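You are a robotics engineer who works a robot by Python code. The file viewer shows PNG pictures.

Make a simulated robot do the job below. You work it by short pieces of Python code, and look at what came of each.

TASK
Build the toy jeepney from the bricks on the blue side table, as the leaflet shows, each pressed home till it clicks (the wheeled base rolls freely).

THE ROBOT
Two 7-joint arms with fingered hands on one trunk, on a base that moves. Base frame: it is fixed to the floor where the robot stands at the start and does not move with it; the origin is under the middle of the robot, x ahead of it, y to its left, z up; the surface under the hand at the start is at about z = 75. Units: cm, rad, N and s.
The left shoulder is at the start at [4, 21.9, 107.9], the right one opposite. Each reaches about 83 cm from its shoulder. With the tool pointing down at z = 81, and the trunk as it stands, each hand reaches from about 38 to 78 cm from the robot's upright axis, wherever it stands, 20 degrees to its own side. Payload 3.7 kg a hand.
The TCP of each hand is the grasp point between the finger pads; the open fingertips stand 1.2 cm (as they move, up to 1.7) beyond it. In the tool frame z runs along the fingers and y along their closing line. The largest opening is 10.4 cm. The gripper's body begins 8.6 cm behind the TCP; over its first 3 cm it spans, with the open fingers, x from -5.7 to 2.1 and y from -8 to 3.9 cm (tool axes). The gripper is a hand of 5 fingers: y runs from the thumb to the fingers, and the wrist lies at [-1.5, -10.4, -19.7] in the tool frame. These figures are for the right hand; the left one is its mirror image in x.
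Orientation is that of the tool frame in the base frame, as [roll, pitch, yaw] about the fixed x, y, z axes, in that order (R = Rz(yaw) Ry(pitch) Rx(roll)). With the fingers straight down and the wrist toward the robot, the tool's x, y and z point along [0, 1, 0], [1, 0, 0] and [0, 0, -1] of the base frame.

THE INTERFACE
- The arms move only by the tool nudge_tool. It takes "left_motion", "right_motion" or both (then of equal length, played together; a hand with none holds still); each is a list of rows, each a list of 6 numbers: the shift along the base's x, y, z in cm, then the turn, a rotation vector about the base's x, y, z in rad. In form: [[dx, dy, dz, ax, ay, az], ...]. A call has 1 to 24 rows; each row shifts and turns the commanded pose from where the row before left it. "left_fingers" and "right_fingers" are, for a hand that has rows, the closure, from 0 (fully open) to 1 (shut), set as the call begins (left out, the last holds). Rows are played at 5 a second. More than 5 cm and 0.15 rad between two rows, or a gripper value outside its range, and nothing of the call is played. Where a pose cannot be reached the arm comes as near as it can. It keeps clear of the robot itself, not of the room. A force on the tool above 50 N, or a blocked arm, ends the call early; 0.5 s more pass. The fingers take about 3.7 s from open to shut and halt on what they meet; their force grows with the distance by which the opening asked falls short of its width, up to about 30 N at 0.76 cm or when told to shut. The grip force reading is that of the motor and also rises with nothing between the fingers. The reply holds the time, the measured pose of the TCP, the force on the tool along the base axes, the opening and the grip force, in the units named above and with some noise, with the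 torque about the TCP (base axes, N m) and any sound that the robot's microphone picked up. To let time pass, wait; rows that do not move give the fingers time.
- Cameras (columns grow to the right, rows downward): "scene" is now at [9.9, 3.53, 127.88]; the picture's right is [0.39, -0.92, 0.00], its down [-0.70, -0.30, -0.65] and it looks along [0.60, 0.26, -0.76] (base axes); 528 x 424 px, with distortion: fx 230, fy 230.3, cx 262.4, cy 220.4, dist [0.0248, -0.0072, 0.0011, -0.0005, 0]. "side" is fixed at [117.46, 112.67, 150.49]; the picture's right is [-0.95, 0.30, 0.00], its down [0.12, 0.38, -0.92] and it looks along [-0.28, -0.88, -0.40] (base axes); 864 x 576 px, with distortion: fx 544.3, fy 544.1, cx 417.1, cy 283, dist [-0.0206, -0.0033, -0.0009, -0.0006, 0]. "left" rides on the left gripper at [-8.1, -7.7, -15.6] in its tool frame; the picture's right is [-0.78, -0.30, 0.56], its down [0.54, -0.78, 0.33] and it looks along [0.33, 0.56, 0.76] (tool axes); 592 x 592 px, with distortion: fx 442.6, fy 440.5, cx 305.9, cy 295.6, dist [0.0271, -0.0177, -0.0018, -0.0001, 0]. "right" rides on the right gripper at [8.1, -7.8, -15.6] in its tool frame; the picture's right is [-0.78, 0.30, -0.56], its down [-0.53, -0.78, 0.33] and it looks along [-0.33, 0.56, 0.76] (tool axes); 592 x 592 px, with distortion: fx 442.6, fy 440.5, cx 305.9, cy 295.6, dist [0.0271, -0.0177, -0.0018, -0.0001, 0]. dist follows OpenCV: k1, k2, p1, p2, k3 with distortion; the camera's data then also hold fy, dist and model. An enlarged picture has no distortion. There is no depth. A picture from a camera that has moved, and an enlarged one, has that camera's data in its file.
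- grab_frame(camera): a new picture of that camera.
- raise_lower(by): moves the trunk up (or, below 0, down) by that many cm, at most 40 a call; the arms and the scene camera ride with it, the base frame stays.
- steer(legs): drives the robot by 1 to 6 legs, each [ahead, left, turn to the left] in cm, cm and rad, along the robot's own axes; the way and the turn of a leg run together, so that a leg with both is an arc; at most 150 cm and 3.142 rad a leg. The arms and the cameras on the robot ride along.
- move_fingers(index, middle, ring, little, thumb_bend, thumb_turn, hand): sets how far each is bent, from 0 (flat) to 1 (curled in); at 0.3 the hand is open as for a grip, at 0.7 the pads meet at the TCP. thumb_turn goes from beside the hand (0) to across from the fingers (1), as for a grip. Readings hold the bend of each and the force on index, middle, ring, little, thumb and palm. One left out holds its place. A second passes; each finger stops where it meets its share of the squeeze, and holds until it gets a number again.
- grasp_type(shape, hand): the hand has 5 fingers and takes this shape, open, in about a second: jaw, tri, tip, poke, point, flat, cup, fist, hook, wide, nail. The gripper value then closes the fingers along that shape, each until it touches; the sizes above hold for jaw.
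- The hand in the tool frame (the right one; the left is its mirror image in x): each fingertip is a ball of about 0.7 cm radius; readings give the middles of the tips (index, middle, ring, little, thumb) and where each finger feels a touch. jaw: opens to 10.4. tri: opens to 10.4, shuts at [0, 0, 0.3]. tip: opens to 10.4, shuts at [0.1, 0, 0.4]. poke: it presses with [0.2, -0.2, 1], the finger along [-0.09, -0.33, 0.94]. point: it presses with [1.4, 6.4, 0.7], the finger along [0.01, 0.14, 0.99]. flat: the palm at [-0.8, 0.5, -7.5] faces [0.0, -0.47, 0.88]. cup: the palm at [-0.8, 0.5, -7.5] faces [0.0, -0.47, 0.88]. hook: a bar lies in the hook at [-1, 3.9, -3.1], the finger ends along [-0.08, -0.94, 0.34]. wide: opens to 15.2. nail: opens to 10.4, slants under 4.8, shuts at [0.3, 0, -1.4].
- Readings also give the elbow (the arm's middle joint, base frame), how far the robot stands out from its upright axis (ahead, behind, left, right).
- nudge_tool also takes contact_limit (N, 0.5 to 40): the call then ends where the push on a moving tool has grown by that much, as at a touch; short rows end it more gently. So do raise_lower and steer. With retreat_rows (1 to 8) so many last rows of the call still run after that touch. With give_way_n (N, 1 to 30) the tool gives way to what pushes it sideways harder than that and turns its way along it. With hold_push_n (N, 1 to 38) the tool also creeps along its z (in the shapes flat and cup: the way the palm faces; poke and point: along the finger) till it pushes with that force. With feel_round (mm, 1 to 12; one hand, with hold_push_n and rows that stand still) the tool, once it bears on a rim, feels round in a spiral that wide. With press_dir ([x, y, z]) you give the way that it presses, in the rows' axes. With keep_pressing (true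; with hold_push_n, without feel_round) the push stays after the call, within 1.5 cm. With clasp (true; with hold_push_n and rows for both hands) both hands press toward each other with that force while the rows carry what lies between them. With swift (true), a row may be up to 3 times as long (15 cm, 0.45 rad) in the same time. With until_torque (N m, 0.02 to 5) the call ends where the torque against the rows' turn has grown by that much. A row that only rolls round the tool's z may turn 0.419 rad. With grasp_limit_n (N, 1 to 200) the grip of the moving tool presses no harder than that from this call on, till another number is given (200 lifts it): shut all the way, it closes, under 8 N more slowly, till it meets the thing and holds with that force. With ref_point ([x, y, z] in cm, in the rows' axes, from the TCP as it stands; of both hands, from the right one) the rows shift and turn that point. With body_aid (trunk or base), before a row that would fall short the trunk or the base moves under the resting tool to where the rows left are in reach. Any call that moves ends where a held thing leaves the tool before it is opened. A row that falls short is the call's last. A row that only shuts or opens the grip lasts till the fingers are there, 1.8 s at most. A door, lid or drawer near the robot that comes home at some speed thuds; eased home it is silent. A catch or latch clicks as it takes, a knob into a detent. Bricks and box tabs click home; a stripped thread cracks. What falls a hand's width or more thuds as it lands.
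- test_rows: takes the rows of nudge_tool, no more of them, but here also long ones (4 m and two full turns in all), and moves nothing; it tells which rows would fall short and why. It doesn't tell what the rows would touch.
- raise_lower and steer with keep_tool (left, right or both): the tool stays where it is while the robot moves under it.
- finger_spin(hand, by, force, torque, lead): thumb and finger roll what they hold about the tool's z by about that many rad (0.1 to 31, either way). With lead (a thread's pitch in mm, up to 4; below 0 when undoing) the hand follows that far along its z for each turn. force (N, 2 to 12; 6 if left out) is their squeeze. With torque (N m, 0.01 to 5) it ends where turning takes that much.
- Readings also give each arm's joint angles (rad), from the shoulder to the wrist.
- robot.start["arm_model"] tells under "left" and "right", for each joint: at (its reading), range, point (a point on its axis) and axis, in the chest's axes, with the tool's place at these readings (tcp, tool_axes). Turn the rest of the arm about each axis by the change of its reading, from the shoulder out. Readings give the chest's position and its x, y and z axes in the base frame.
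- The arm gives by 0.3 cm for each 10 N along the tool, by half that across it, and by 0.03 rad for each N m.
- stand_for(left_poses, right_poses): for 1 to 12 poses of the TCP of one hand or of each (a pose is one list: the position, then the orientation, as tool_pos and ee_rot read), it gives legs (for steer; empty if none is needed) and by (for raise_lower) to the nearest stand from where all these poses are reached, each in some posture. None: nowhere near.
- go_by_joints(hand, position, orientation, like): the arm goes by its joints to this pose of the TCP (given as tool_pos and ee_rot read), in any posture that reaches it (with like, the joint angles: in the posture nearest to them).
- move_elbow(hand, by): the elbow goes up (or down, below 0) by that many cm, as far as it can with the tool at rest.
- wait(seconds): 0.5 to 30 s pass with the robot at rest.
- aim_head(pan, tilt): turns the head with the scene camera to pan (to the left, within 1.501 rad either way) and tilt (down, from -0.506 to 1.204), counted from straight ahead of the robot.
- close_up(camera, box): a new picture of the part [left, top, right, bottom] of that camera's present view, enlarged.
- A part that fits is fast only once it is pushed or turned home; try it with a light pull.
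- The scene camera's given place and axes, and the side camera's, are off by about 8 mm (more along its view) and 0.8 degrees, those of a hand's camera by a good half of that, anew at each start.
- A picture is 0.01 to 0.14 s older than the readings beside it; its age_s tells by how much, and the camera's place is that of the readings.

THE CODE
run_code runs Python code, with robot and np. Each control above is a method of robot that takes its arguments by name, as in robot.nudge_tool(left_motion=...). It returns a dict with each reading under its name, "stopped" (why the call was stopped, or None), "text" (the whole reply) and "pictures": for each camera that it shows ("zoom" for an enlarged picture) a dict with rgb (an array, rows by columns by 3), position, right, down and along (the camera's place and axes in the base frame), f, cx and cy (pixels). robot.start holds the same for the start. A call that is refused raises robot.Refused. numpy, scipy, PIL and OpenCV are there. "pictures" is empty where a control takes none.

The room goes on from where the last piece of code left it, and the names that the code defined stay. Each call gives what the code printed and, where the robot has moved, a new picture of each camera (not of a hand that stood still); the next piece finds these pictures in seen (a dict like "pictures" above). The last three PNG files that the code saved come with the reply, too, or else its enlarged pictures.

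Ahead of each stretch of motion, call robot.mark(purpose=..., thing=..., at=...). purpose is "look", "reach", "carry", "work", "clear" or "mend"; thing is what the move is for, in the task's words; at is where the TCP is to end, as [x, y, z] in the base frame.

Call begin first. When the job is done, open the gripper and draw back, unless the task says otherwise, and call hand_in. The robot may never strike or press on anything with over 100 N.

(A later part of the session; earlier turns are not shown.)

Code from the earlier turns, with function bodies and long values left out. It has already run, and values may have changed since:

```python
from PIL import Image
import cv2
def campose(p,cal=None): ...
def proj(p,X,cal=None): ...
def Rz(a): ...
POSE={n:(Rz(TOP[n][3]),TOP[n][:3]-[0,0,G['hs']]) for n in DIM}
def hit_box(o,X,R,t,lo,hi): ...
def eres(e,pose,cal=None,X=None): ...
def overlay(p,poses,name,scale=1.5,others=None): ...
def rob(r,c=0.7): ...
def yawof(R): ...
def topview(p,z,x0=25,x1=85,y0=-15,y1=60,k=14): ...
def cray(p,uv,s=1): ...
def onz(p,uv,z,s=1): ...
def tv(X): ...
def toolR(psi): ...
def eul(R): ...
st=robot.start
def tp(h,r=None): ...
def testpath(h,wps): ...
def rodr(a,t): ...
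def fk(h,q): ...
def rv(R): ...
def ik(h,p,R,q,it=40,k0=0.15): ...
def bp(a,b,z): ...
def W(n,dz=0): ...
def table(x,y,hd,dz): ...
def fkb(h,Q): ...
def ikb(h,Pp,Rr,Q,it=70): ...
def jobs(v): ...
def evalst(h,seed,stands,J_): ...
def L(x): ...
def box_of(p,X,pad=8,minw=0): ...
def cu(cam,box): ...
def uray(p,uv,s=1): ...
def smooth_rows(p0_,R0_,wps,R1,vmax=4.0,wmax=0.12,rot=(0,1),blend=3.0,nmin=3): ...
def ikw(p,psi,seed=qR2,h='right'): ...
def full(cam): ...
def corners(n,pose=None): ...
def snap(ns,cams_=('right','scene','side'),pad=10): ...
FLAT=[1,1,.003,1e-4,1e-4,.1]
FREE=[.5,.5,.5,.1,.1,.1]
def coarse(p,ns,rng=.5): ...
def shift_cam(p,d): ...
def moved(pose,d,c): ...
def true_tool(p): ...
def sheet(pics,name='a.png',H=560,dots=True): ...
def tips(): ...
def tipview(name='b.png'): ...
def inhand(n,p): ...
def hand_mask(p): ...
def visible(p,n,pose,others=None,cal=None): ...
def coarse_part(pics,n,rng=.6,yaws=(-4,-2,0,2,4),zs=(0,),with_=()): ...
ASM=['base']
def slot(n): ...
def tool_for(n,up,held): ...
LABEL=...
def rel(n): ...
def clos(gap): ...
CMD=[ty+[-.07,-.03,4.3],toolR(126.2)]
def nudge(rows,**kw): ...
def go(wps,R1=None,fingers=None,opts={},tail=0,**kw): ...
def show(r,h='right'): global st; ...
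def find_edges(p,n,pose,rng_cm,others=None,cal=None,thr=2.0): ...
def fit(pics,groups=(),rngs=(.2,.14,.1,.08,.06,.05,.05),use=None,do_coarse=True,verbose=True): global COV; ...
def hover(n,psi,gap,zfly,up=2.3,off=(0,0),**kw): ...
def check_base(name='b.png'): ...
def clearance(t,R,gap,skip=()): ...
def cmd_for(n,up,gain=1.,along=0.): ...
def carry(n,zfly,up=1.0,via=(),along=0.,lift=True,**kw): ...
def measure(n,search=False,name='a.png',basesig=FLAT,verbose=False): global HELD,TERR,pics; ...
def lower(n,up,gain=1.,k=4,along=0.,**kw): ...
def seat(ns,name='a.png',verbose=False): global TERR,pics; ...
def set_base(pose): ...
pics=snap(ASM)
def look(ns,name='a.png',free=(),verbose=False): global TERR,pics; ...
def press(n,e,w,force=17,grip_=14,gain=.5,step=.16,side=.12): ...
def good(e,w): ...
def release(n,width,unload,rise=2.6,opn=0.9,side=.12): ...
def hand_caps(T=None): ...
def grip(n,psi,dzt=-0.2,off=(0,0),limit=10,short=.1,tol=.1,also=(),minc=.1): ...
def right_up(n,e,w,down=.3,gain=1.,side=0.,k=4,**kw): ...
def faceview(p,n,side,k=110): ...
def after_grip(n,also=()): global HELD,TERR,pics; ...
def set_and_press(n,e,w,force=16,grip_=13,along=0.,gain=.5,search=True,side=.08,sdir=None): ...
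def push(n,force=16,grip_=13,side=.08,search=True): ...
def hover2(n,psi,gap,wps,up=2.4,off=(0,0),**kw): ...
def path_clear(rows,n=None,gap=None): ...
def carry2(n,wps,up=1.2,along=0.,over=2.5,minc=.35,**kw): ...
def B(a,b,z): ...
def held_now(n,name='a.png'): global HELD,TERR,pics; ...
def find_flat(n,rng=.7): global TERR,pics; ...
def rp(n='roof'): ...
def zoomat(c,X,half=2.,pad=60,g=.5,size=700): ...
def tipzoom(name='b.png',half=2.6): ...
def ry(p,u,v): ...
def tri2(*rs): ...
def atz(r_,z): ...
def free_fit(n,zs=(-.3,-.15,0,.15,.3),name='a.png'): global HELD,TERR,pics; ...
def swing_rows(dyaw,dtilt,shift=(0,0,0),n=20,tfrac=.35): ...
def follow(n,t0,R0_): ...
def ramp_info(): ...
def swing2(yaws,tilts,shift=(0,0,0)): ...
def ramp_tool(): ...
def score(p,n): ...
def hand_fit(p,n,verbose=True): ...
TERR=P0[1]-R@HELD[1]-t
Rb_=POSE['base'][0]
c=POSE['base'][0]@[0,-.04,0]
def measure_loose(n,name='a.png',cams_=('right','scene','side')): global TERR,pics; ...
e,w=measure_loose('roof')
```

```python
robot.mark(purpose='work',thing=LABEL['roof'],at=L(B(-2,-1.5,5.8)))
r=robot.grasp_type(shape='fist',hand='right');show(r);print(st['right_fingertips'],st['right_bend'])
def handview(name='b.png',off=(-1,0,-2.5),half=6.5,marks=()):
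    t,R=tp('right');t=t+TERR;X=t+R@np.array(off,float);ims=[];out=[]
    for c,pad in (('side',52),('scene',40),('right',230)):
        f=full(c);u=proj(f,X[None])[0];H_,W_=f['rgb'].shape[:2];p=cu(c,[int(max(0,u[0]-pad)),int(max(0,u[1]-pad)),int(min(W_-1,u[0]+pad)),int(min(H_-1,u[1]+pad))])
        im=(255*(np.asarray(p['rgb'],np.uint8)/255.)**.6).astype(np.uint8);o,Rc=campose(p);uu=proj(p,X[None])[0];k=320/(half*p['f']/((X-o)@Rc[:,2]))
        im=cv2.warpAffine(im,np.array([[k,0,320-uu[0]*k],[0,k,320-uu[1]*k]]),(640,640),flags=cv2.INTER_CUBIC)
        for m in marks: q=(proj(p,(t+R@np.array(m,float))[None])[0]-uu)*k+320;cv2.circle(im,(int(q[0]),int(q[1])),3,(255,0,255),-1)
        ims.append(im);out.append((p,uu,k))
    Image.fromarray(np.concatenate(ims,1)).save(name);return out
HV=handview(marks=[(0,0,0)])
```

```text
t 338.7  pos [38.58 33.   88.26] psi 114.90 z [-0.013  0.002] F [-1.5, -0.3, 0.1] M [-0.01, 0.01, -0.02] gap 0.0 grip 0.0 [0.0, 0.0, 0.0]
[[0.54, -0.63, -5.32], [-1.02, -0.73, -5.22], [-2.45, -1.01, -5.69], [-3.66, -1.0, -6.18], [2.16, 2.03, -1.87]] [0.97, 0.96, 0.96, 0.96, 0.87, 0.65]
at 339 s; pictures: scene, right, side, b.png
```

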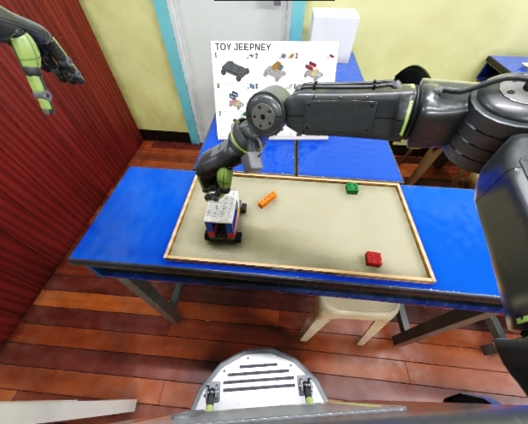

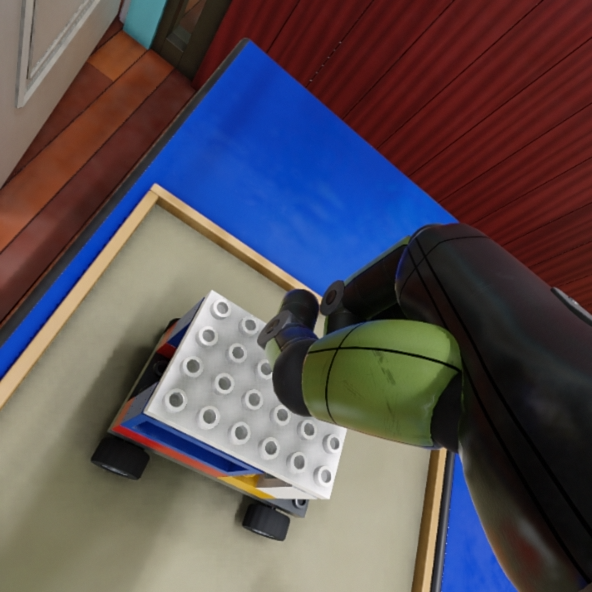

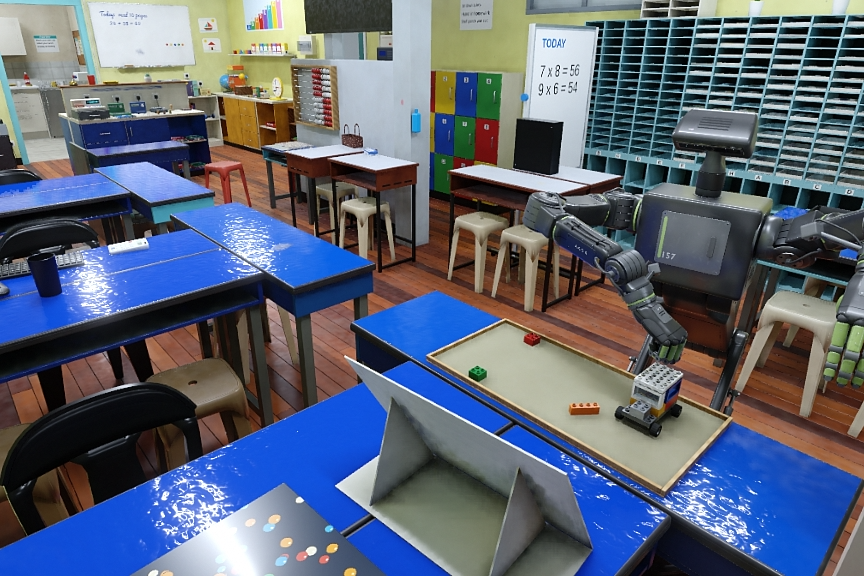

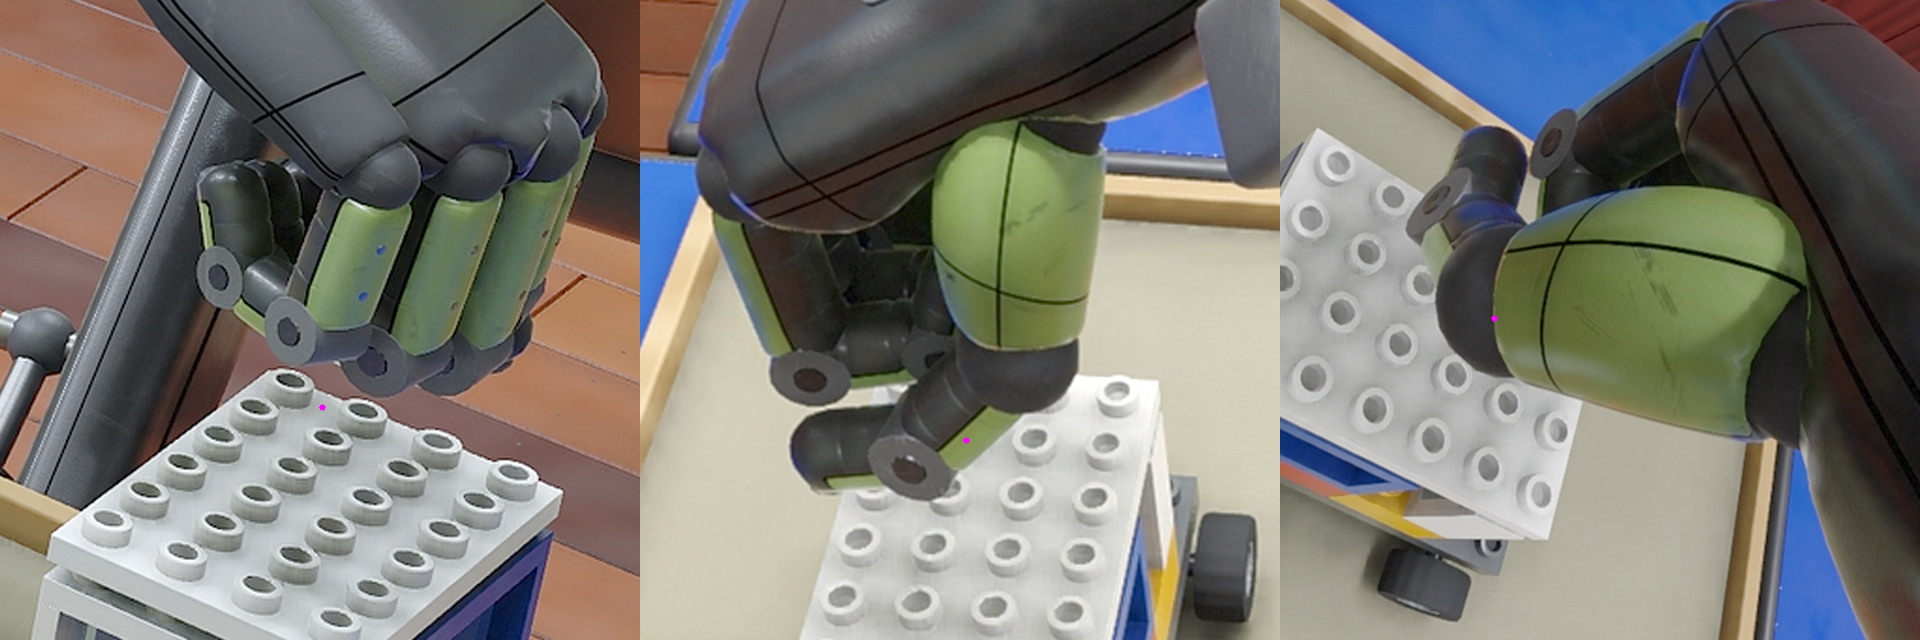

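```python
def hv_ray(i,x,y):
    p,uu,k=HV[i];return ry(p,(x-640*i-320)/k+uu[0],(y-320)/k+uu[1])
t,R=tp('right');t=t+TERR
X,res_=tri2(hv_ray(1,808,378),hv_ray(2,1553,143));print('index PIP disc',R.T@(X-t),res_)
def atx(r_,x):
    o,d=R.T@(r_[0]-t),R.T@r_[1];return o+d*(x-o[0])/d[0]
print('ring',atx(hv_ray(0,378,360),-3.55),'little',atx(hv_ray(0,290,332),-5.0),'middle',atx(hv_ray(0,440,366),-1.85),'index DIP',atx(hv_ray(1,935,352),1.35))
r=robot.move_fingers(thumb_bend=.3,thumb_turn=0.,hand='right');show(r);print(st['right_fingertips'],st['right_bend'])
HV=handview(marks=[(-1,2.2,-2.9),(.7,2.2,-3.1)])
```

```text
index PIP disc [ 1.803  2.302 -3.434] [0.01, 0.01]
ring [-3.55   2.199 -3.624] little [-5.     1.001 -4.334] middle [-1.85   2.757 -3.019] index DIP [ 1.35  -0.17  -3.928]
t 340.0  pos [38.58 33.01 88.26] psi 114.90 z [-0.013  0.002] F [-0.25, 0.03, -0.02] M [-0.02, -0.04, -0.02] gap 4.3 grip 0.1 [0.1, 0.0, 0.0]
[[0.58, -0.55, -5.76], [-1.01, -0.68, -5.79], [-2.52, -1.04, -6.2], [-3.73, -0.99, -6.56], [3.0, -0.34, -0.57]] [1.0, 1.0, 1.0, 1.0, 0.71, 0.79]
at 340 s; pictures: scene, right, side, b.png
```

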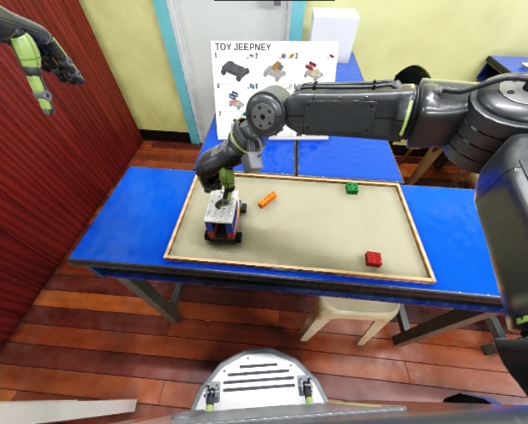

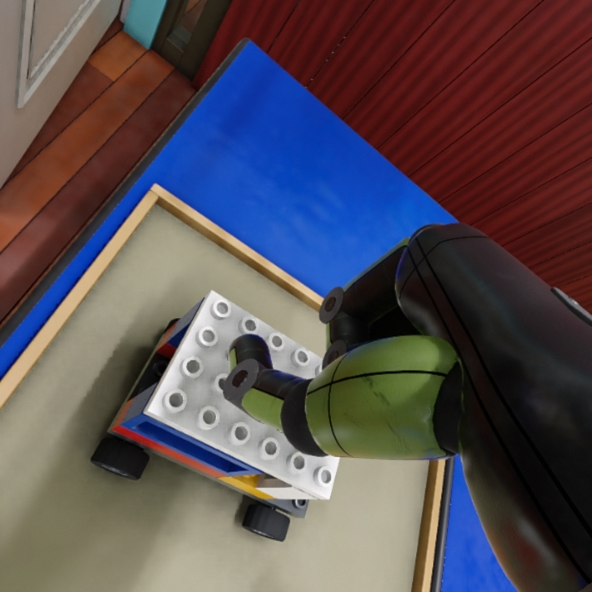

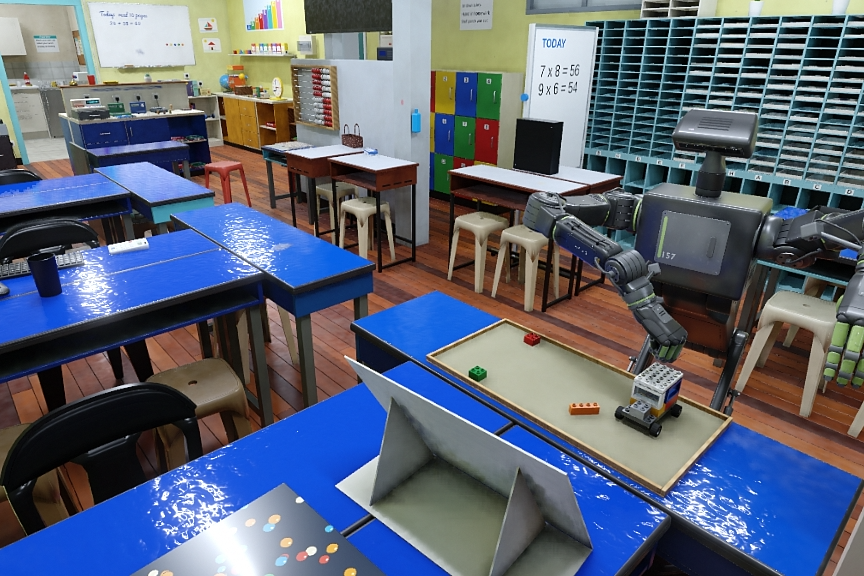

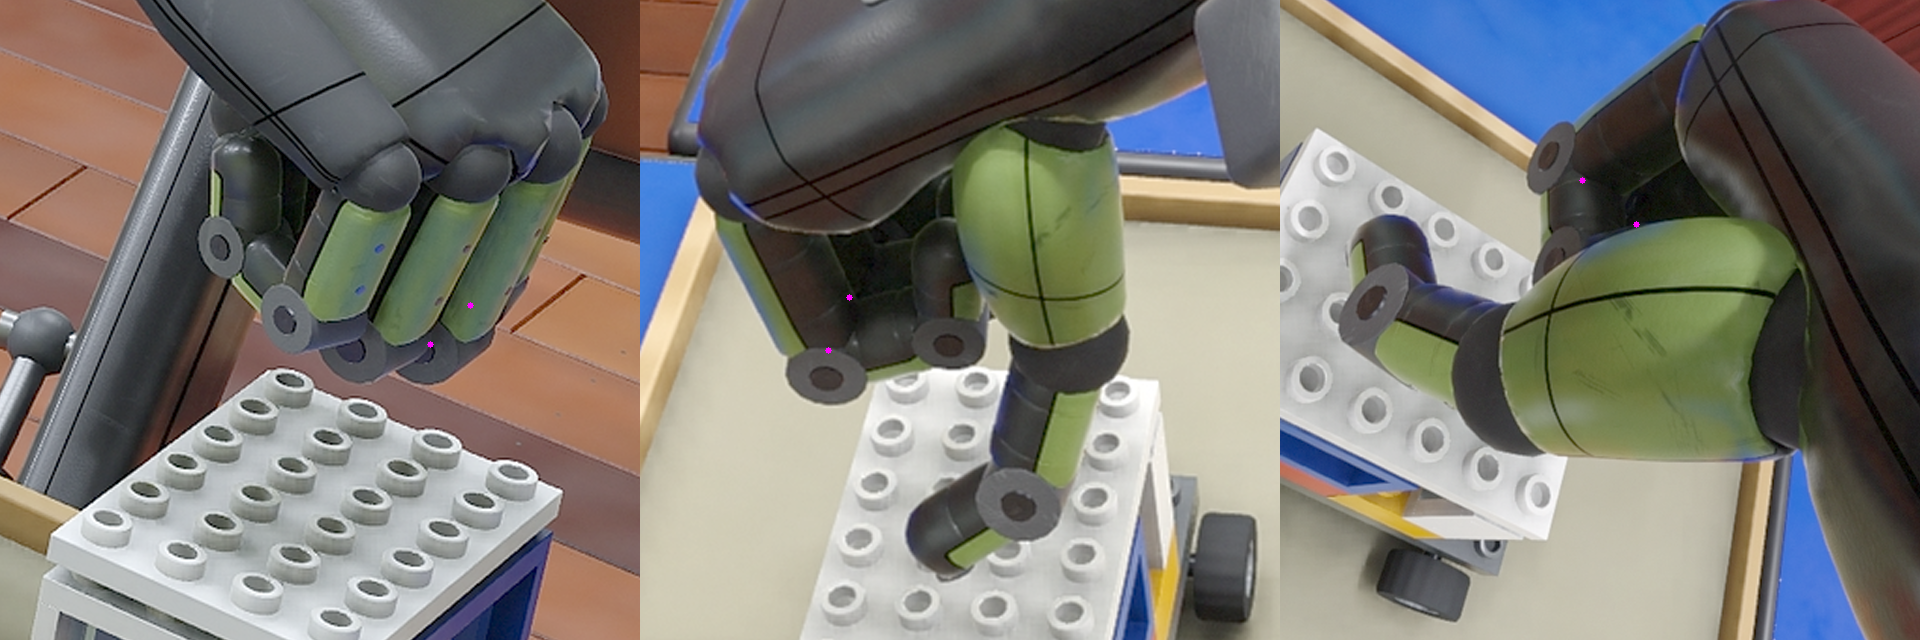

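```python
r=robot.move_fingers(thumb_bend=0.,thumb_turn=0.,hand='right');show(r);print(st['right_fingertips'],st['right_bend'])
HV=handview(marks=[(-.95,2.45,-3.15),(.85,2.1,-3.45)])
```

```text
t 341.3  pos [38.58 33.01 88.26] psi 114.90 z [-0.013  0.002] F [0.14, 0.1, 0.02] M [-0.03, -0.01, 0.02] gap 5.52 grip 0.1 [0.1, 0.1, 0.1]
[[0.58, -0.55, -5.76], [-1.01, -0.68, -5.79], [-2.52, -1.04, -6.2], [-3.73, -0.99, -6.56], [3.44, -3.11, 0.03]] [1.0, 1.0, 1.0, 1.0, 0.34, 0.77]
at 341 s; pictures: scene, right, side, b.png
```

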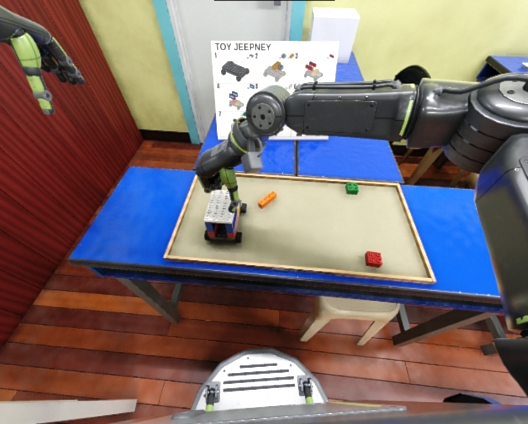

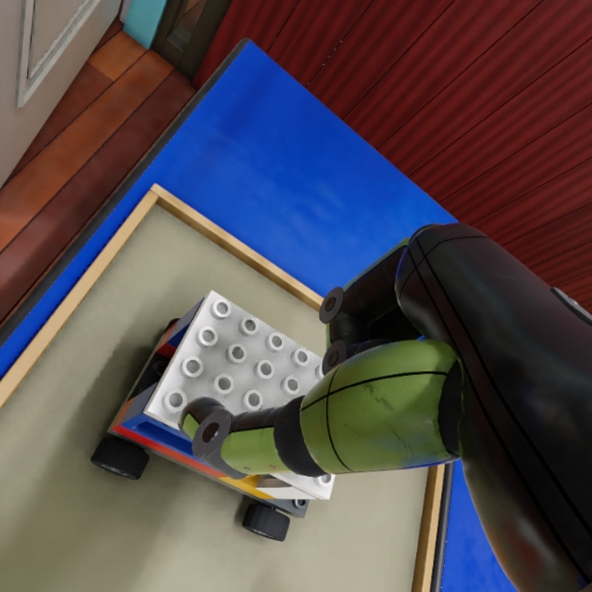

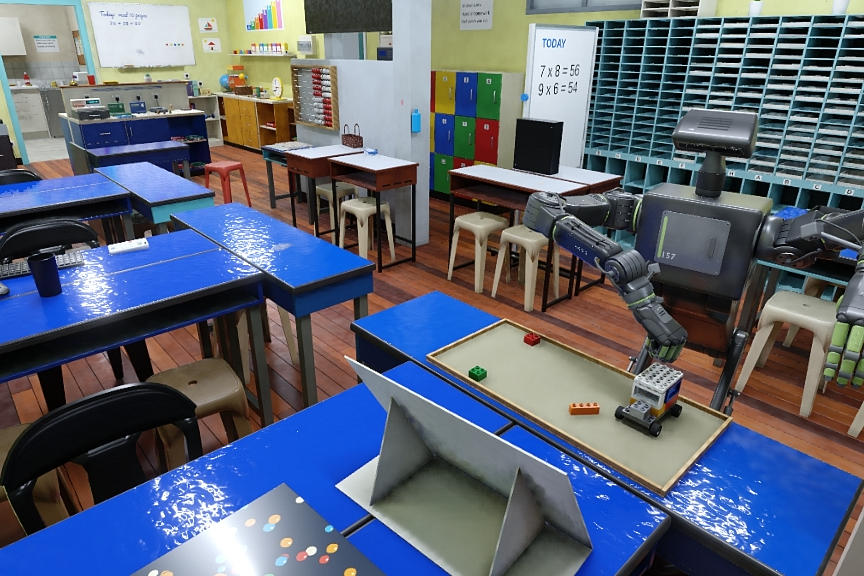

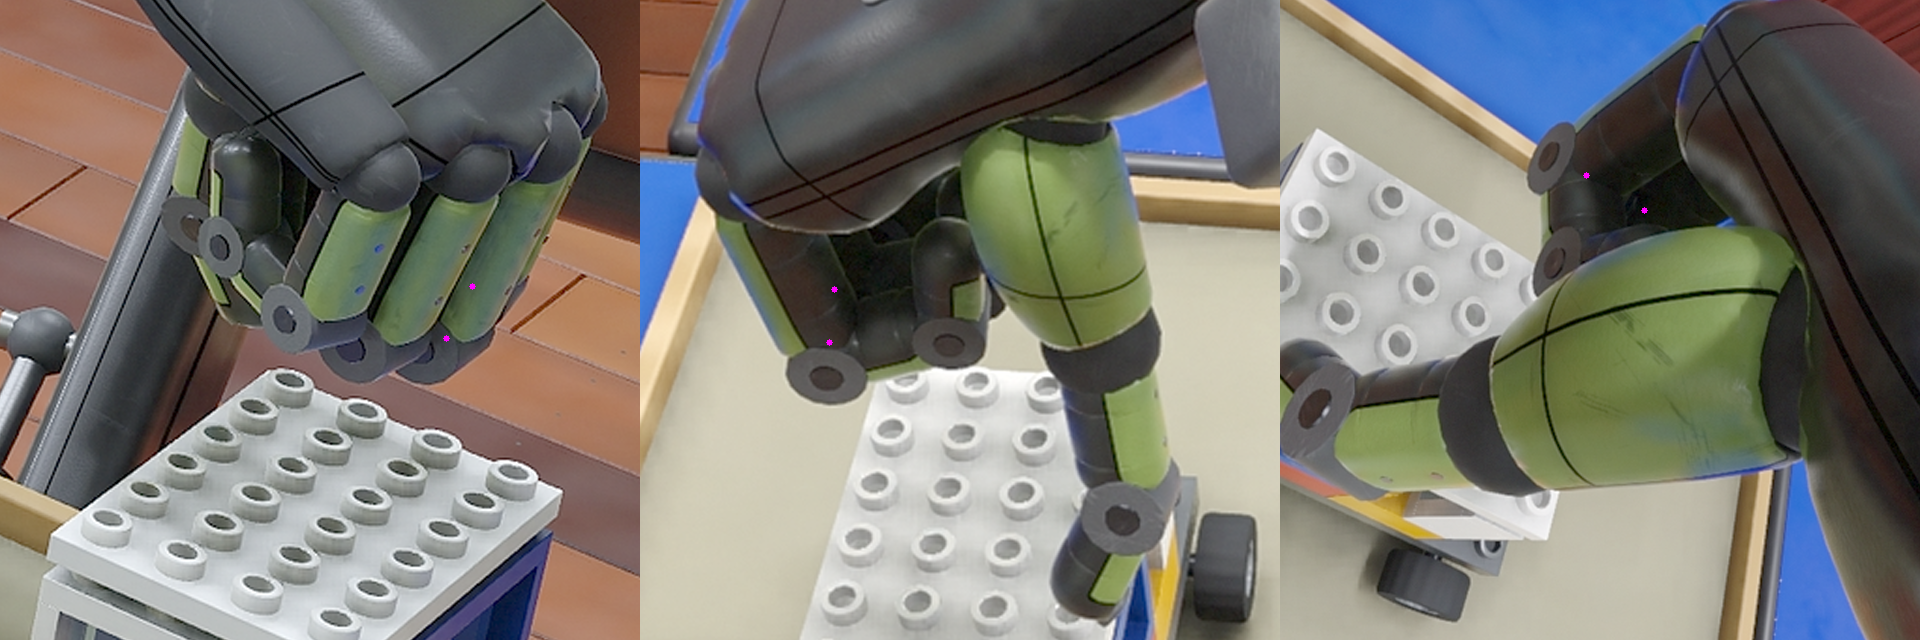

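```python
KN=np.array([-.95,2.2,-3.1]);t,R=tp('right');t=t+TERR;ctr=POSE['roof'][1]
t1=ctr+[0,0,.42+.85+.5]-R@KN;d=t1-t;print(d)
robot.mark(purpose='work',thing=LABEL['roof'],at=L(t1-[0,0,1.1]))
r=go([CMD[0]+[d[0],d[1],-.7],CMD[0]+d],vmax=1.0,blend=.9)
e,w=measure_loose('roof');t,R=tp('right');print('knuckle in roof',POSE['base'][0].T@(t+TERR+R@KN-POSE['roof'][1]));HV=handview(marks=[KN])
```

```text
[-0.219 -2.433 -3.948]
t 343.6  pos [38.31 30.56 84.2 ] psi 114.90 z [-0.013  0.002] F [-0.2, 0.4, 0.2] M [-0.02, -0.03, 0.01] gap 7.67 grip 0.0 [0.1, 0.0, 0.0]
    measured - commanded [-0.105  0.01  -0.258] [ 0.004 -0.001  0.007]
  coarse base (0, array([ 0.02, -0.04,  0.  ]))
  coarse roof (0, array([0., 0., 0.]))
  scores [238, 349, 445]
  roof off its place (along, across, up) [-0.005 -0.001  0.368] turn deg [-0.241 -0.058  0.021] | base [39.762 33.623 78.869] 24.94
knuckle in roof [-0.179  0.058  1.648]
at 344 s; pictures: scene, right, side, a.png, b.png
```

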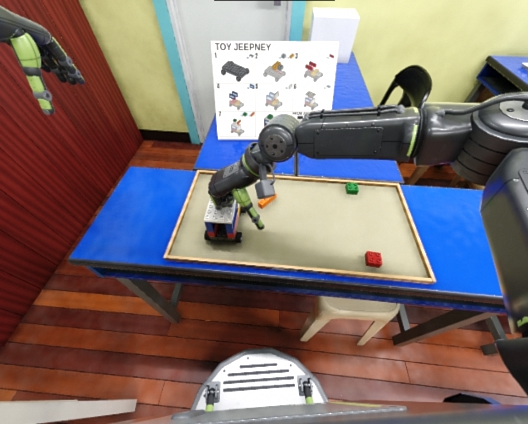

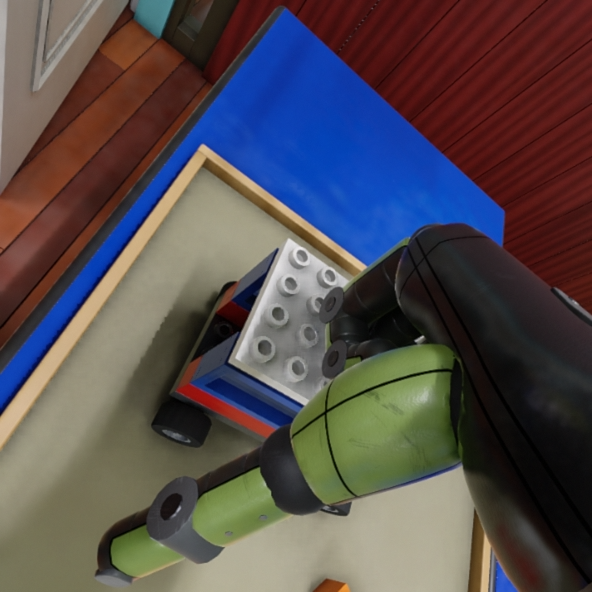

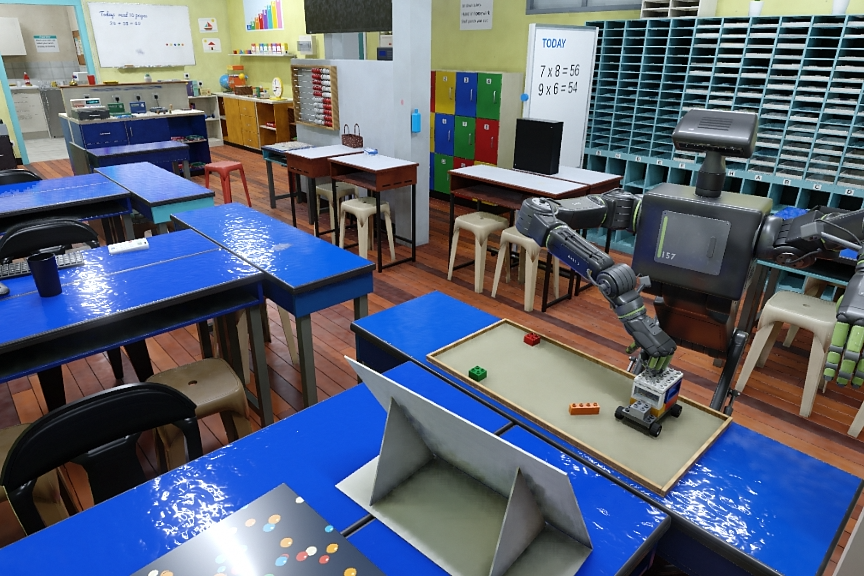

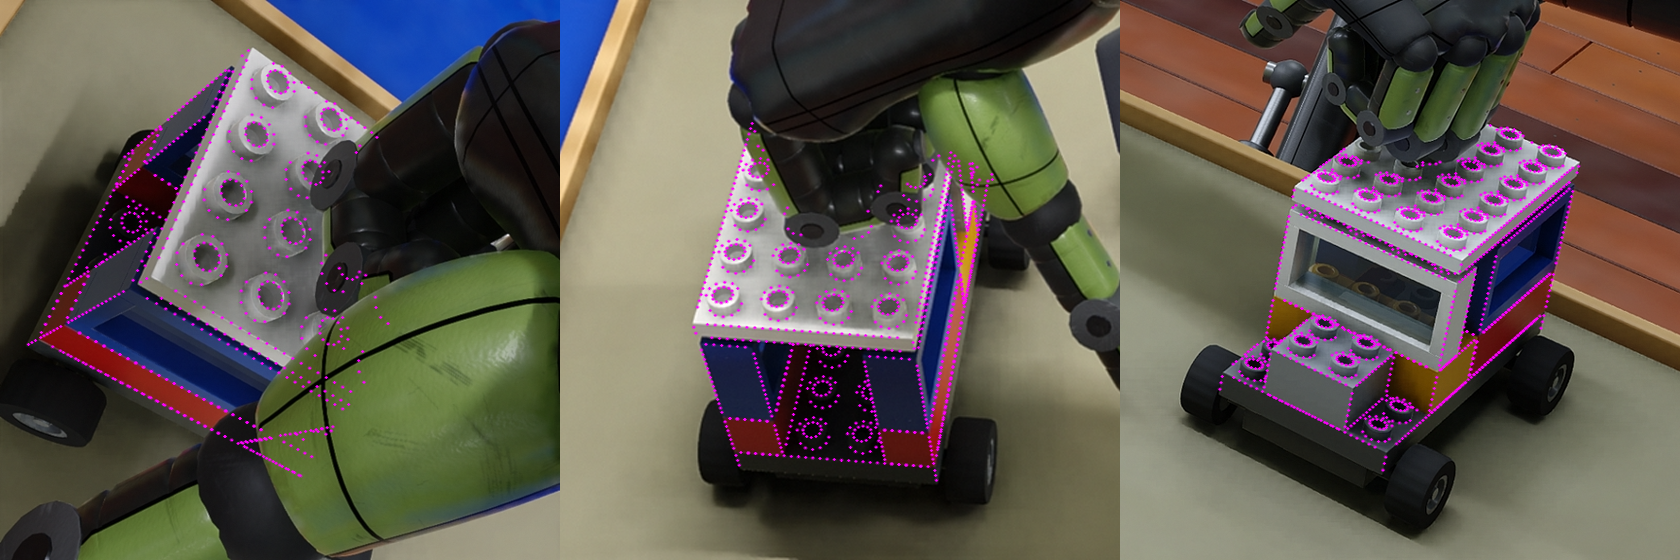

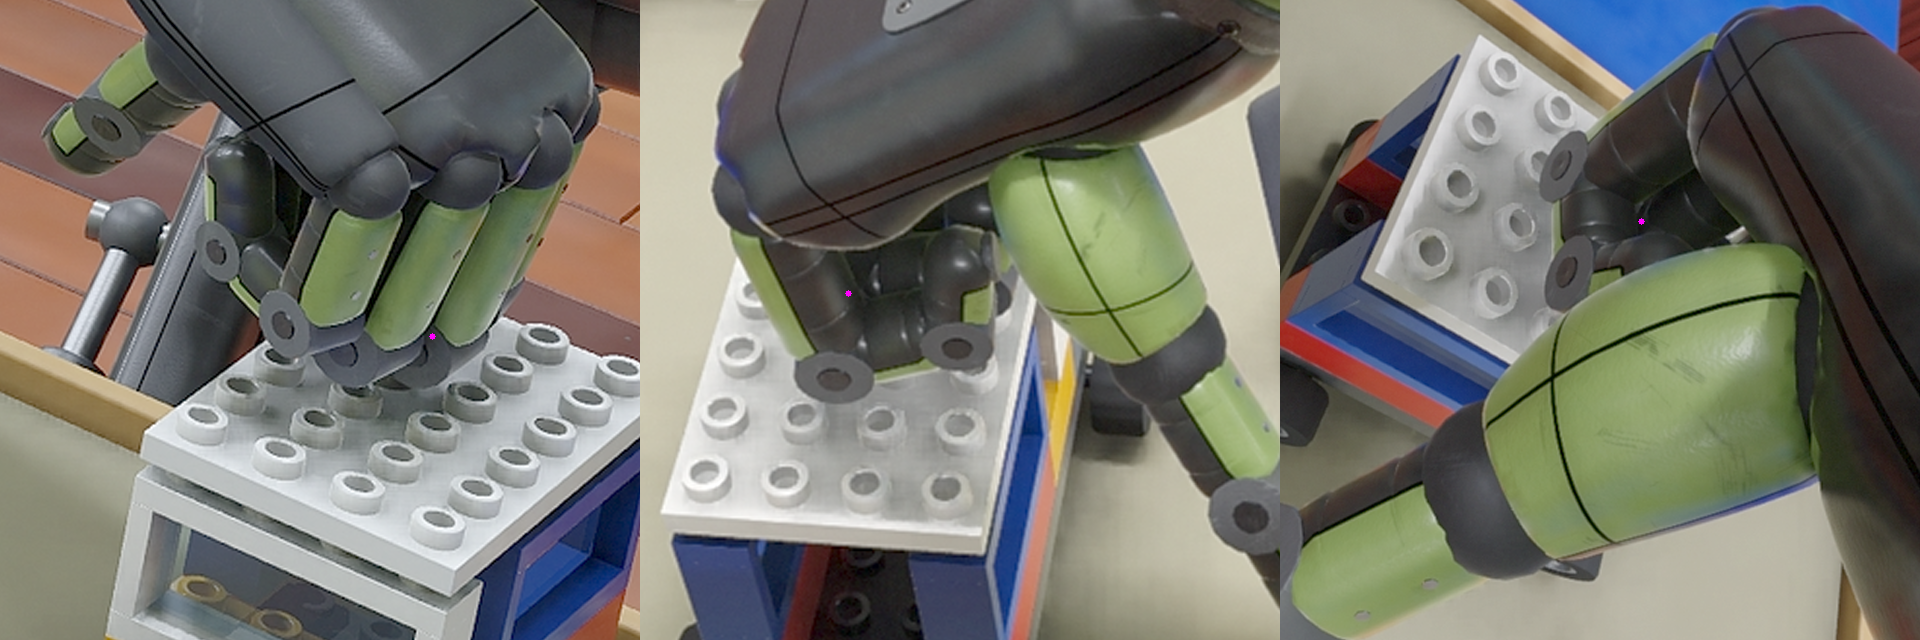

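```python
print(st['right_fingertips'][4]);u=POSE['base'][0][:,0]
r=nudge([np.r_[u[:2]*.075,-.15,0,0,0]]*2+[[0,0,-.12,0,0,0]]*5+[[0]*6]*2)
def load():
    F=np.array(st.get('right_mean force',st['right_contact_force']));M_=np.array(st['right_moment']);t,R=tp('right');t=t+TERR;Rb_,tb_=POSE['base']
    if F[2]>2:
        h=POSE['roof'][1][2]+.42-t[2];x=(h*F[0]-100*M_[1])/F[2];y=(100*M_[0]+h*F[1])/F[2];print('  force (along, across, up)',Rb_.T@F,'acts at',Rb_.T@(t+[x,y,h]-tb_),st['right_finger forces'])
e,w=measure_loose('roof');load();HV=handview(marks=[KN])
```

```text
[4.18, -7.56, -1.3]
t 345.9  pos [38.37 30.53 83.56] psi 114.90 z [-0.013  0.004] F [0.0, -0.11, 1.89] M [0.05, 0.0, -0.01] gap 8.1 grip 1.1 [0.0, 2.6, 0.0]
    right_touch : [None, [-0.97, 2.75, -2.48], None, None, None]
    measured - commanded [-0.181 -0.083  0.002] [ 0.006 -0.001  0.007]
  coarse base (0, array([0.08, 0.02, 0.  ]))
  coarse roof (0, array([0., 0., 0.]))
  scores [220, 322, 414]
  roof off its place (along, across, up) [-0.006 -0.002  0.363] turn deg [-0.219 -0.048  0.015] | base [39.843 33.663 78.869] 24.94
at 346 s; pictures: scene, right, side, a.png, b.png
```

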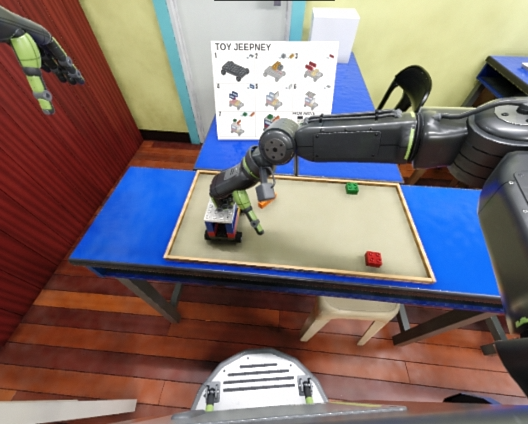

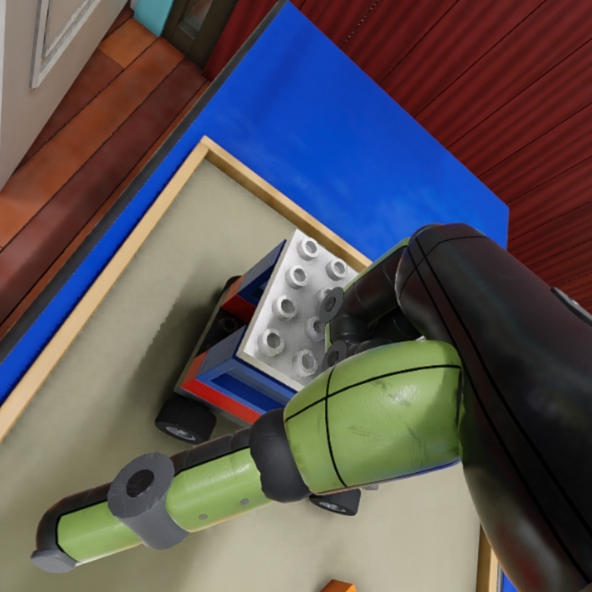

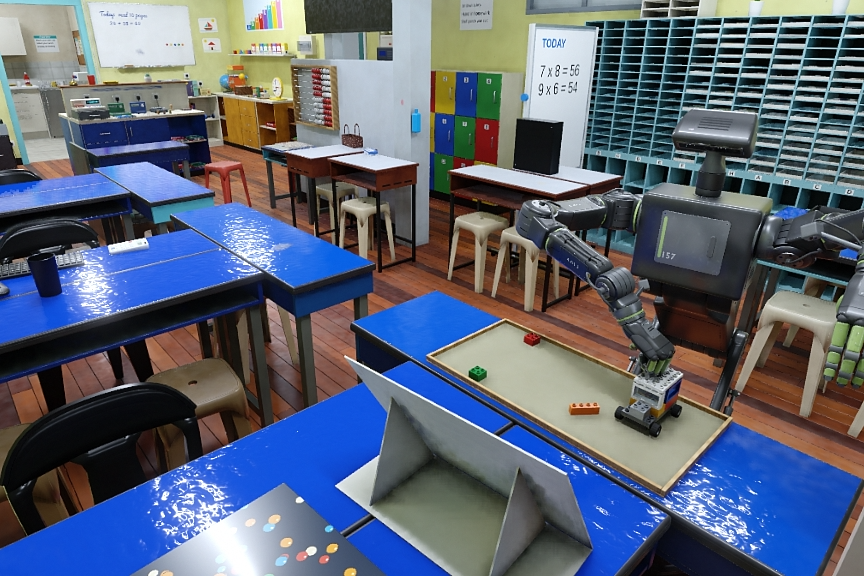

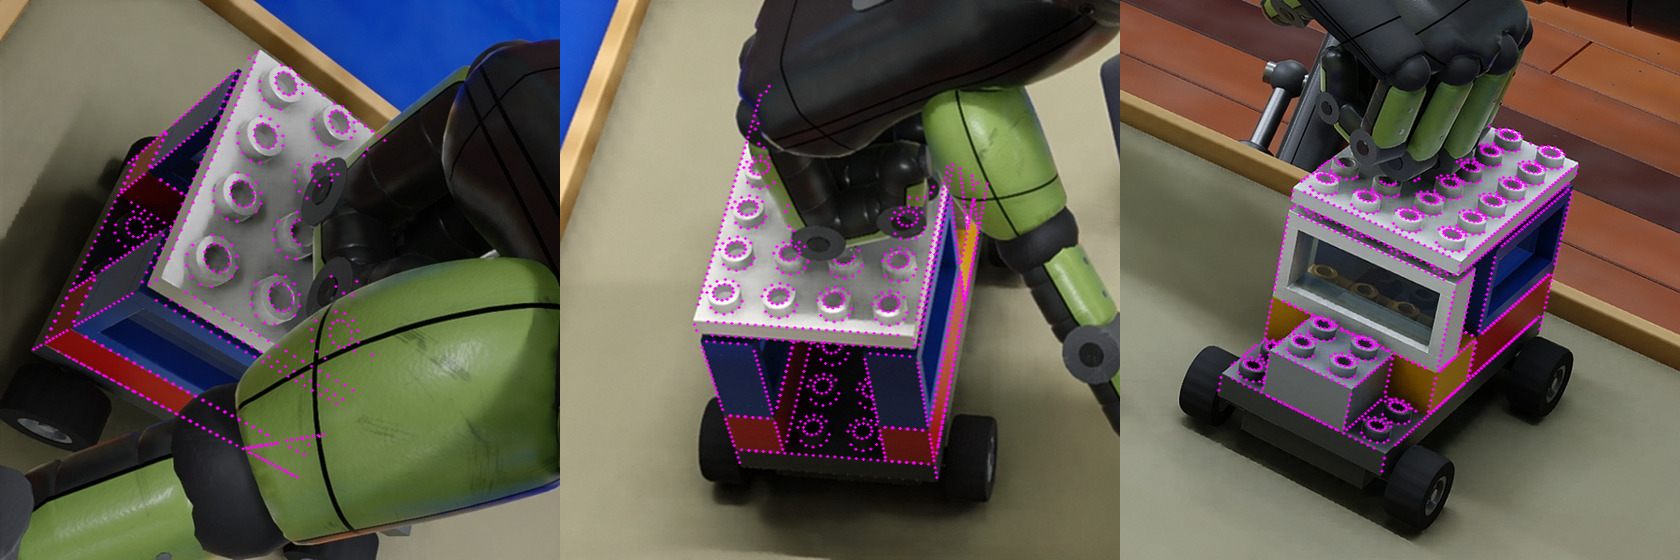

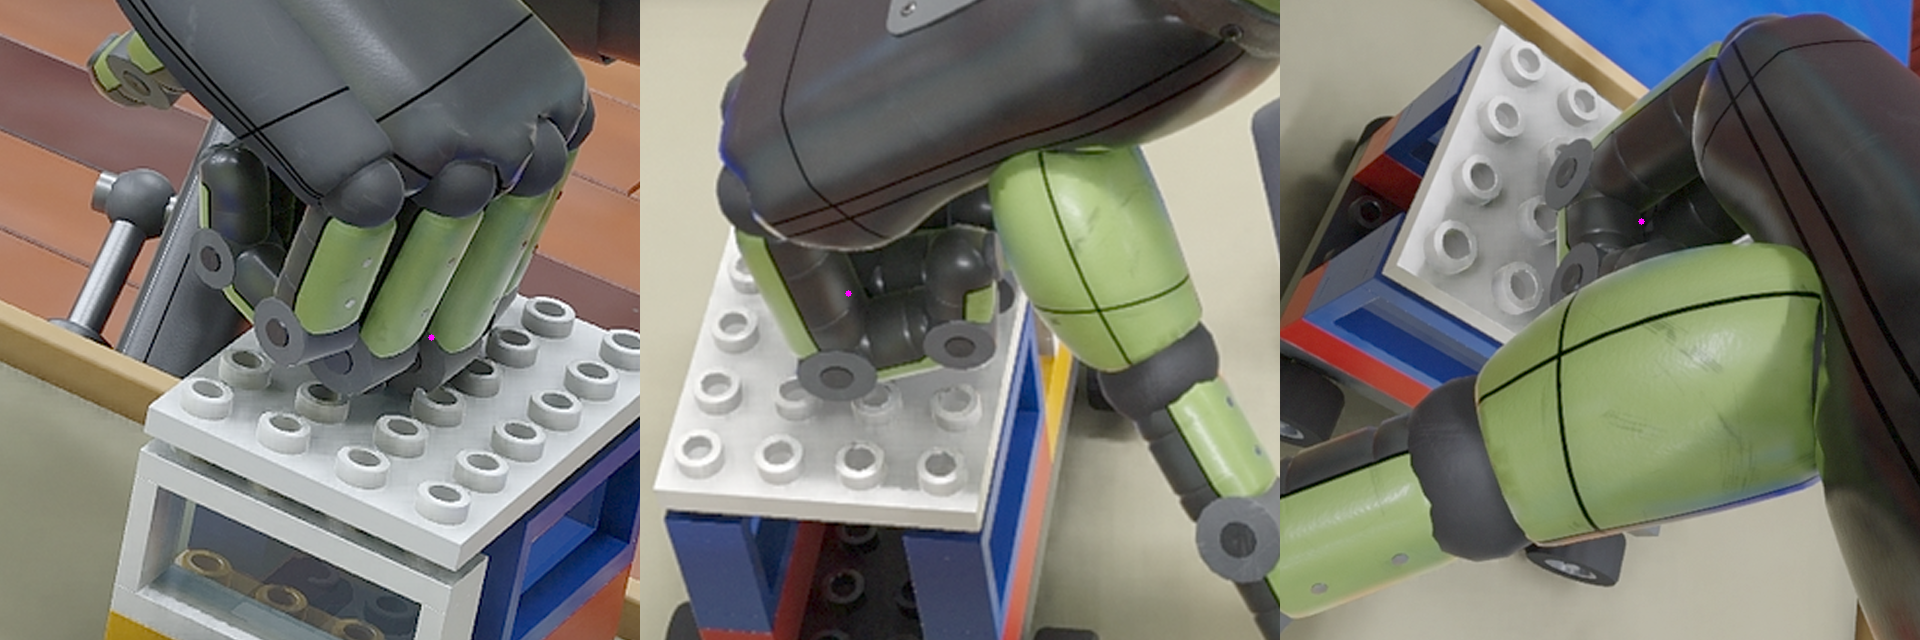

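```python
def knuckle(d,side=.08):
    k=int(np.ceil(d/.17));Rt=tp('right')[1]
    r=nudge([np.r_[-side*d*Rt[:2,1],-d,0,0,0]/k]*k+[[0]*6]*2);ew=measure_loose('roof');load();return ew
e,w=knuckle(1.2,.12)
```

```text
t 348.4  pos [38.56 30.83 83.36] psi 114.67 z [-0.009  0.027] F [-0.37, 0.92, 18.56] M [0.42, -0.03, 0.01] gap 8.26 grip 10.5 [0.0, 21.2, 0.1]
    right_touch : [None, [-0.88, 1.46, -2.72], None, None, None]
    measured - commanded [-0.051  0.347  1.002] [ 0.029 -0.005  0.003]
  coarse base (0, array([0.08, 0.02, 0.  ]))
  coarse roof (0, array([0., 0., 0.]))
  scores [207, 314, 413]
  roof off its place (along, across, up) [-0.009 -0.003  0.301] turn deg [ 0.003 -0.166  0.017] | base [39.898 33.693 78.87 ] 24.95
  force (along, across, up) [ 0.034  0.984 18.56 ] acts at [-1.531  0.029  7.121] [0.0, 21.2, 0.1, 0.0, 0.1, 0.1]
at 348 s; pictures: scene, side, a.png
```

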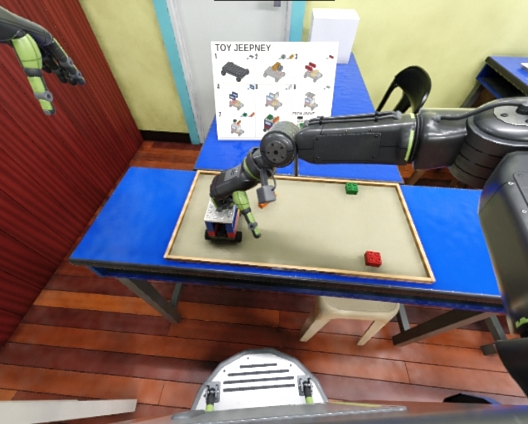

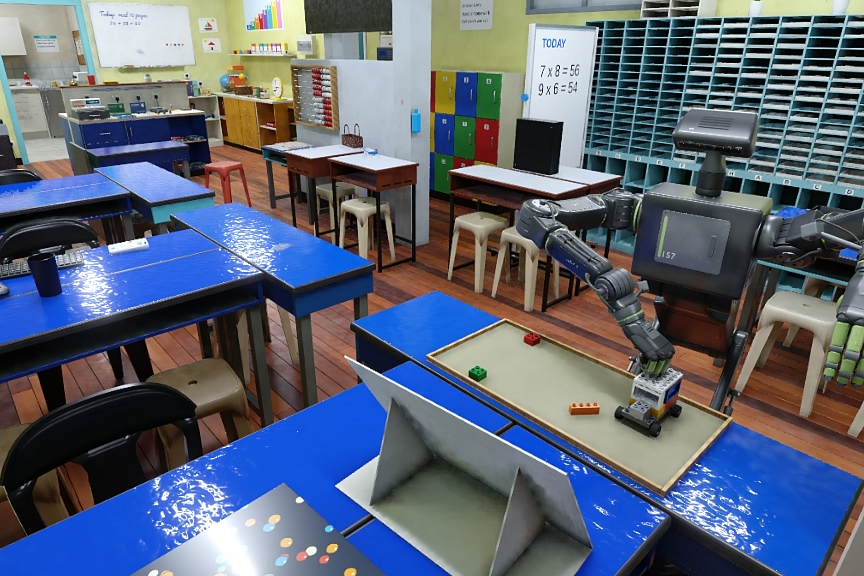

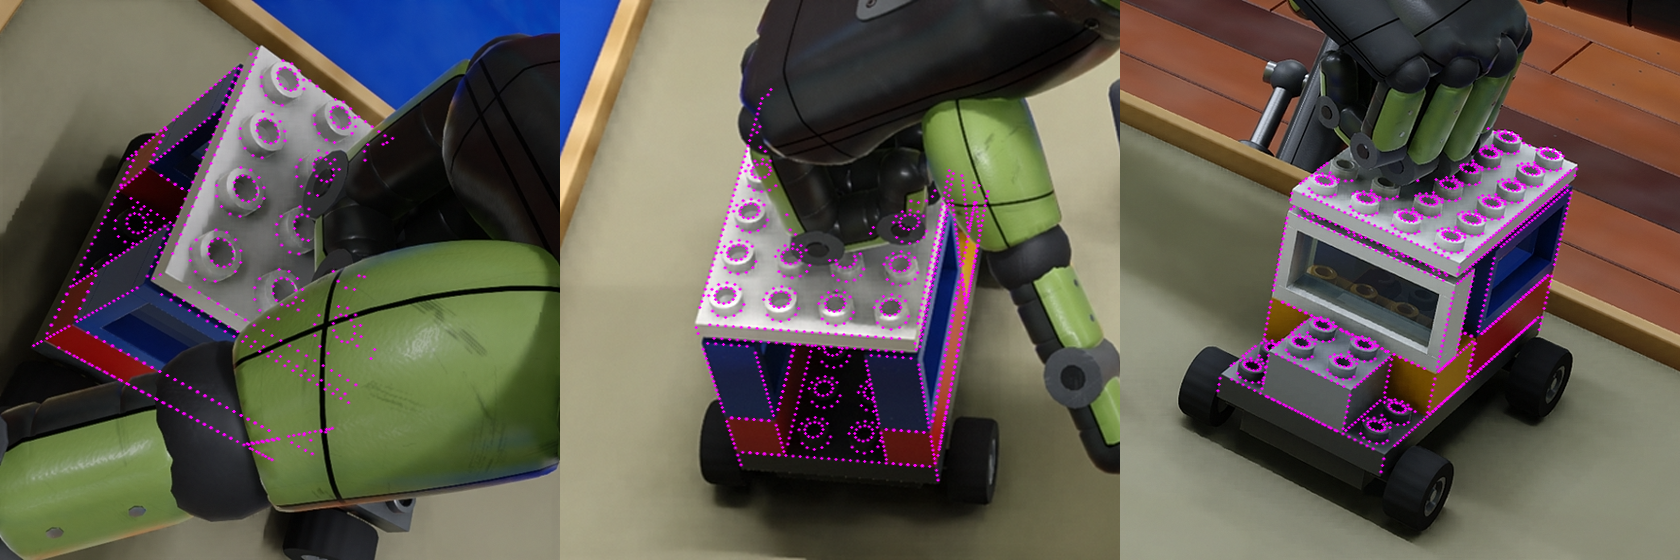

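```python
def knuckle(d,side=.08,rot=.012):
    k=int(np.ceil(abs(d)/(.17 if d>0 else .4)));Rt=tp('right')[1]
    r=nudge([np.r_[-side*d*Rt[:2,1],-d,Rt[:,0]*rot*d]/k]*k+[[0]*6]*2);ew=measure_loose('roof');load();print(st['right_fingertips'][4]);return ew
C0=[CMD[0]+[0,0,1.2]+.144*np.r_[tp('right')[1][:2,1],0],CMD[1].copy()]
e,w=knuckle(1.3,.06)
```

```text
t 350.8  pos [38.4  31.03 82.85] psi 114.44 z [-0.005  0.031] F [-0.9, 2.25, 32.34] M [0.58, 0.09, 0.03] gap 8.53 grip 21.1 [4.2, 38.1, 0.0]
    right_touch : [[1.24, 2.45, -2.74], [-1.01, 1.26, -2.84], None, None, None]
    heard : click
    measured - commanded [-0.244  0.618  1.792] [ 0.047 -0.003 -0.001]
  coarse base (0, array([-0.04, -0.04,  0.  ]))
  coarse roof (0, array([ 0.  ,  0.  , -0.35]))
  scores [193, 297, 373]
  roof off its place (along, across, up) [-0.006 -0.002 -0.001] turn deg [-0.117  0.007 -0.003] | base [39.864 33.676 78.871] 24.97
  force (along, across, up) [ 0.101  2.409 32.341] acts at [-1.992  0.247  6.819] [4.2, 38.1, 0.1, 0.0, 0.0, 0.1]
[7.92, -7.11, -3.76]
at 351 s; pictures: scene, right, side, a.png
```

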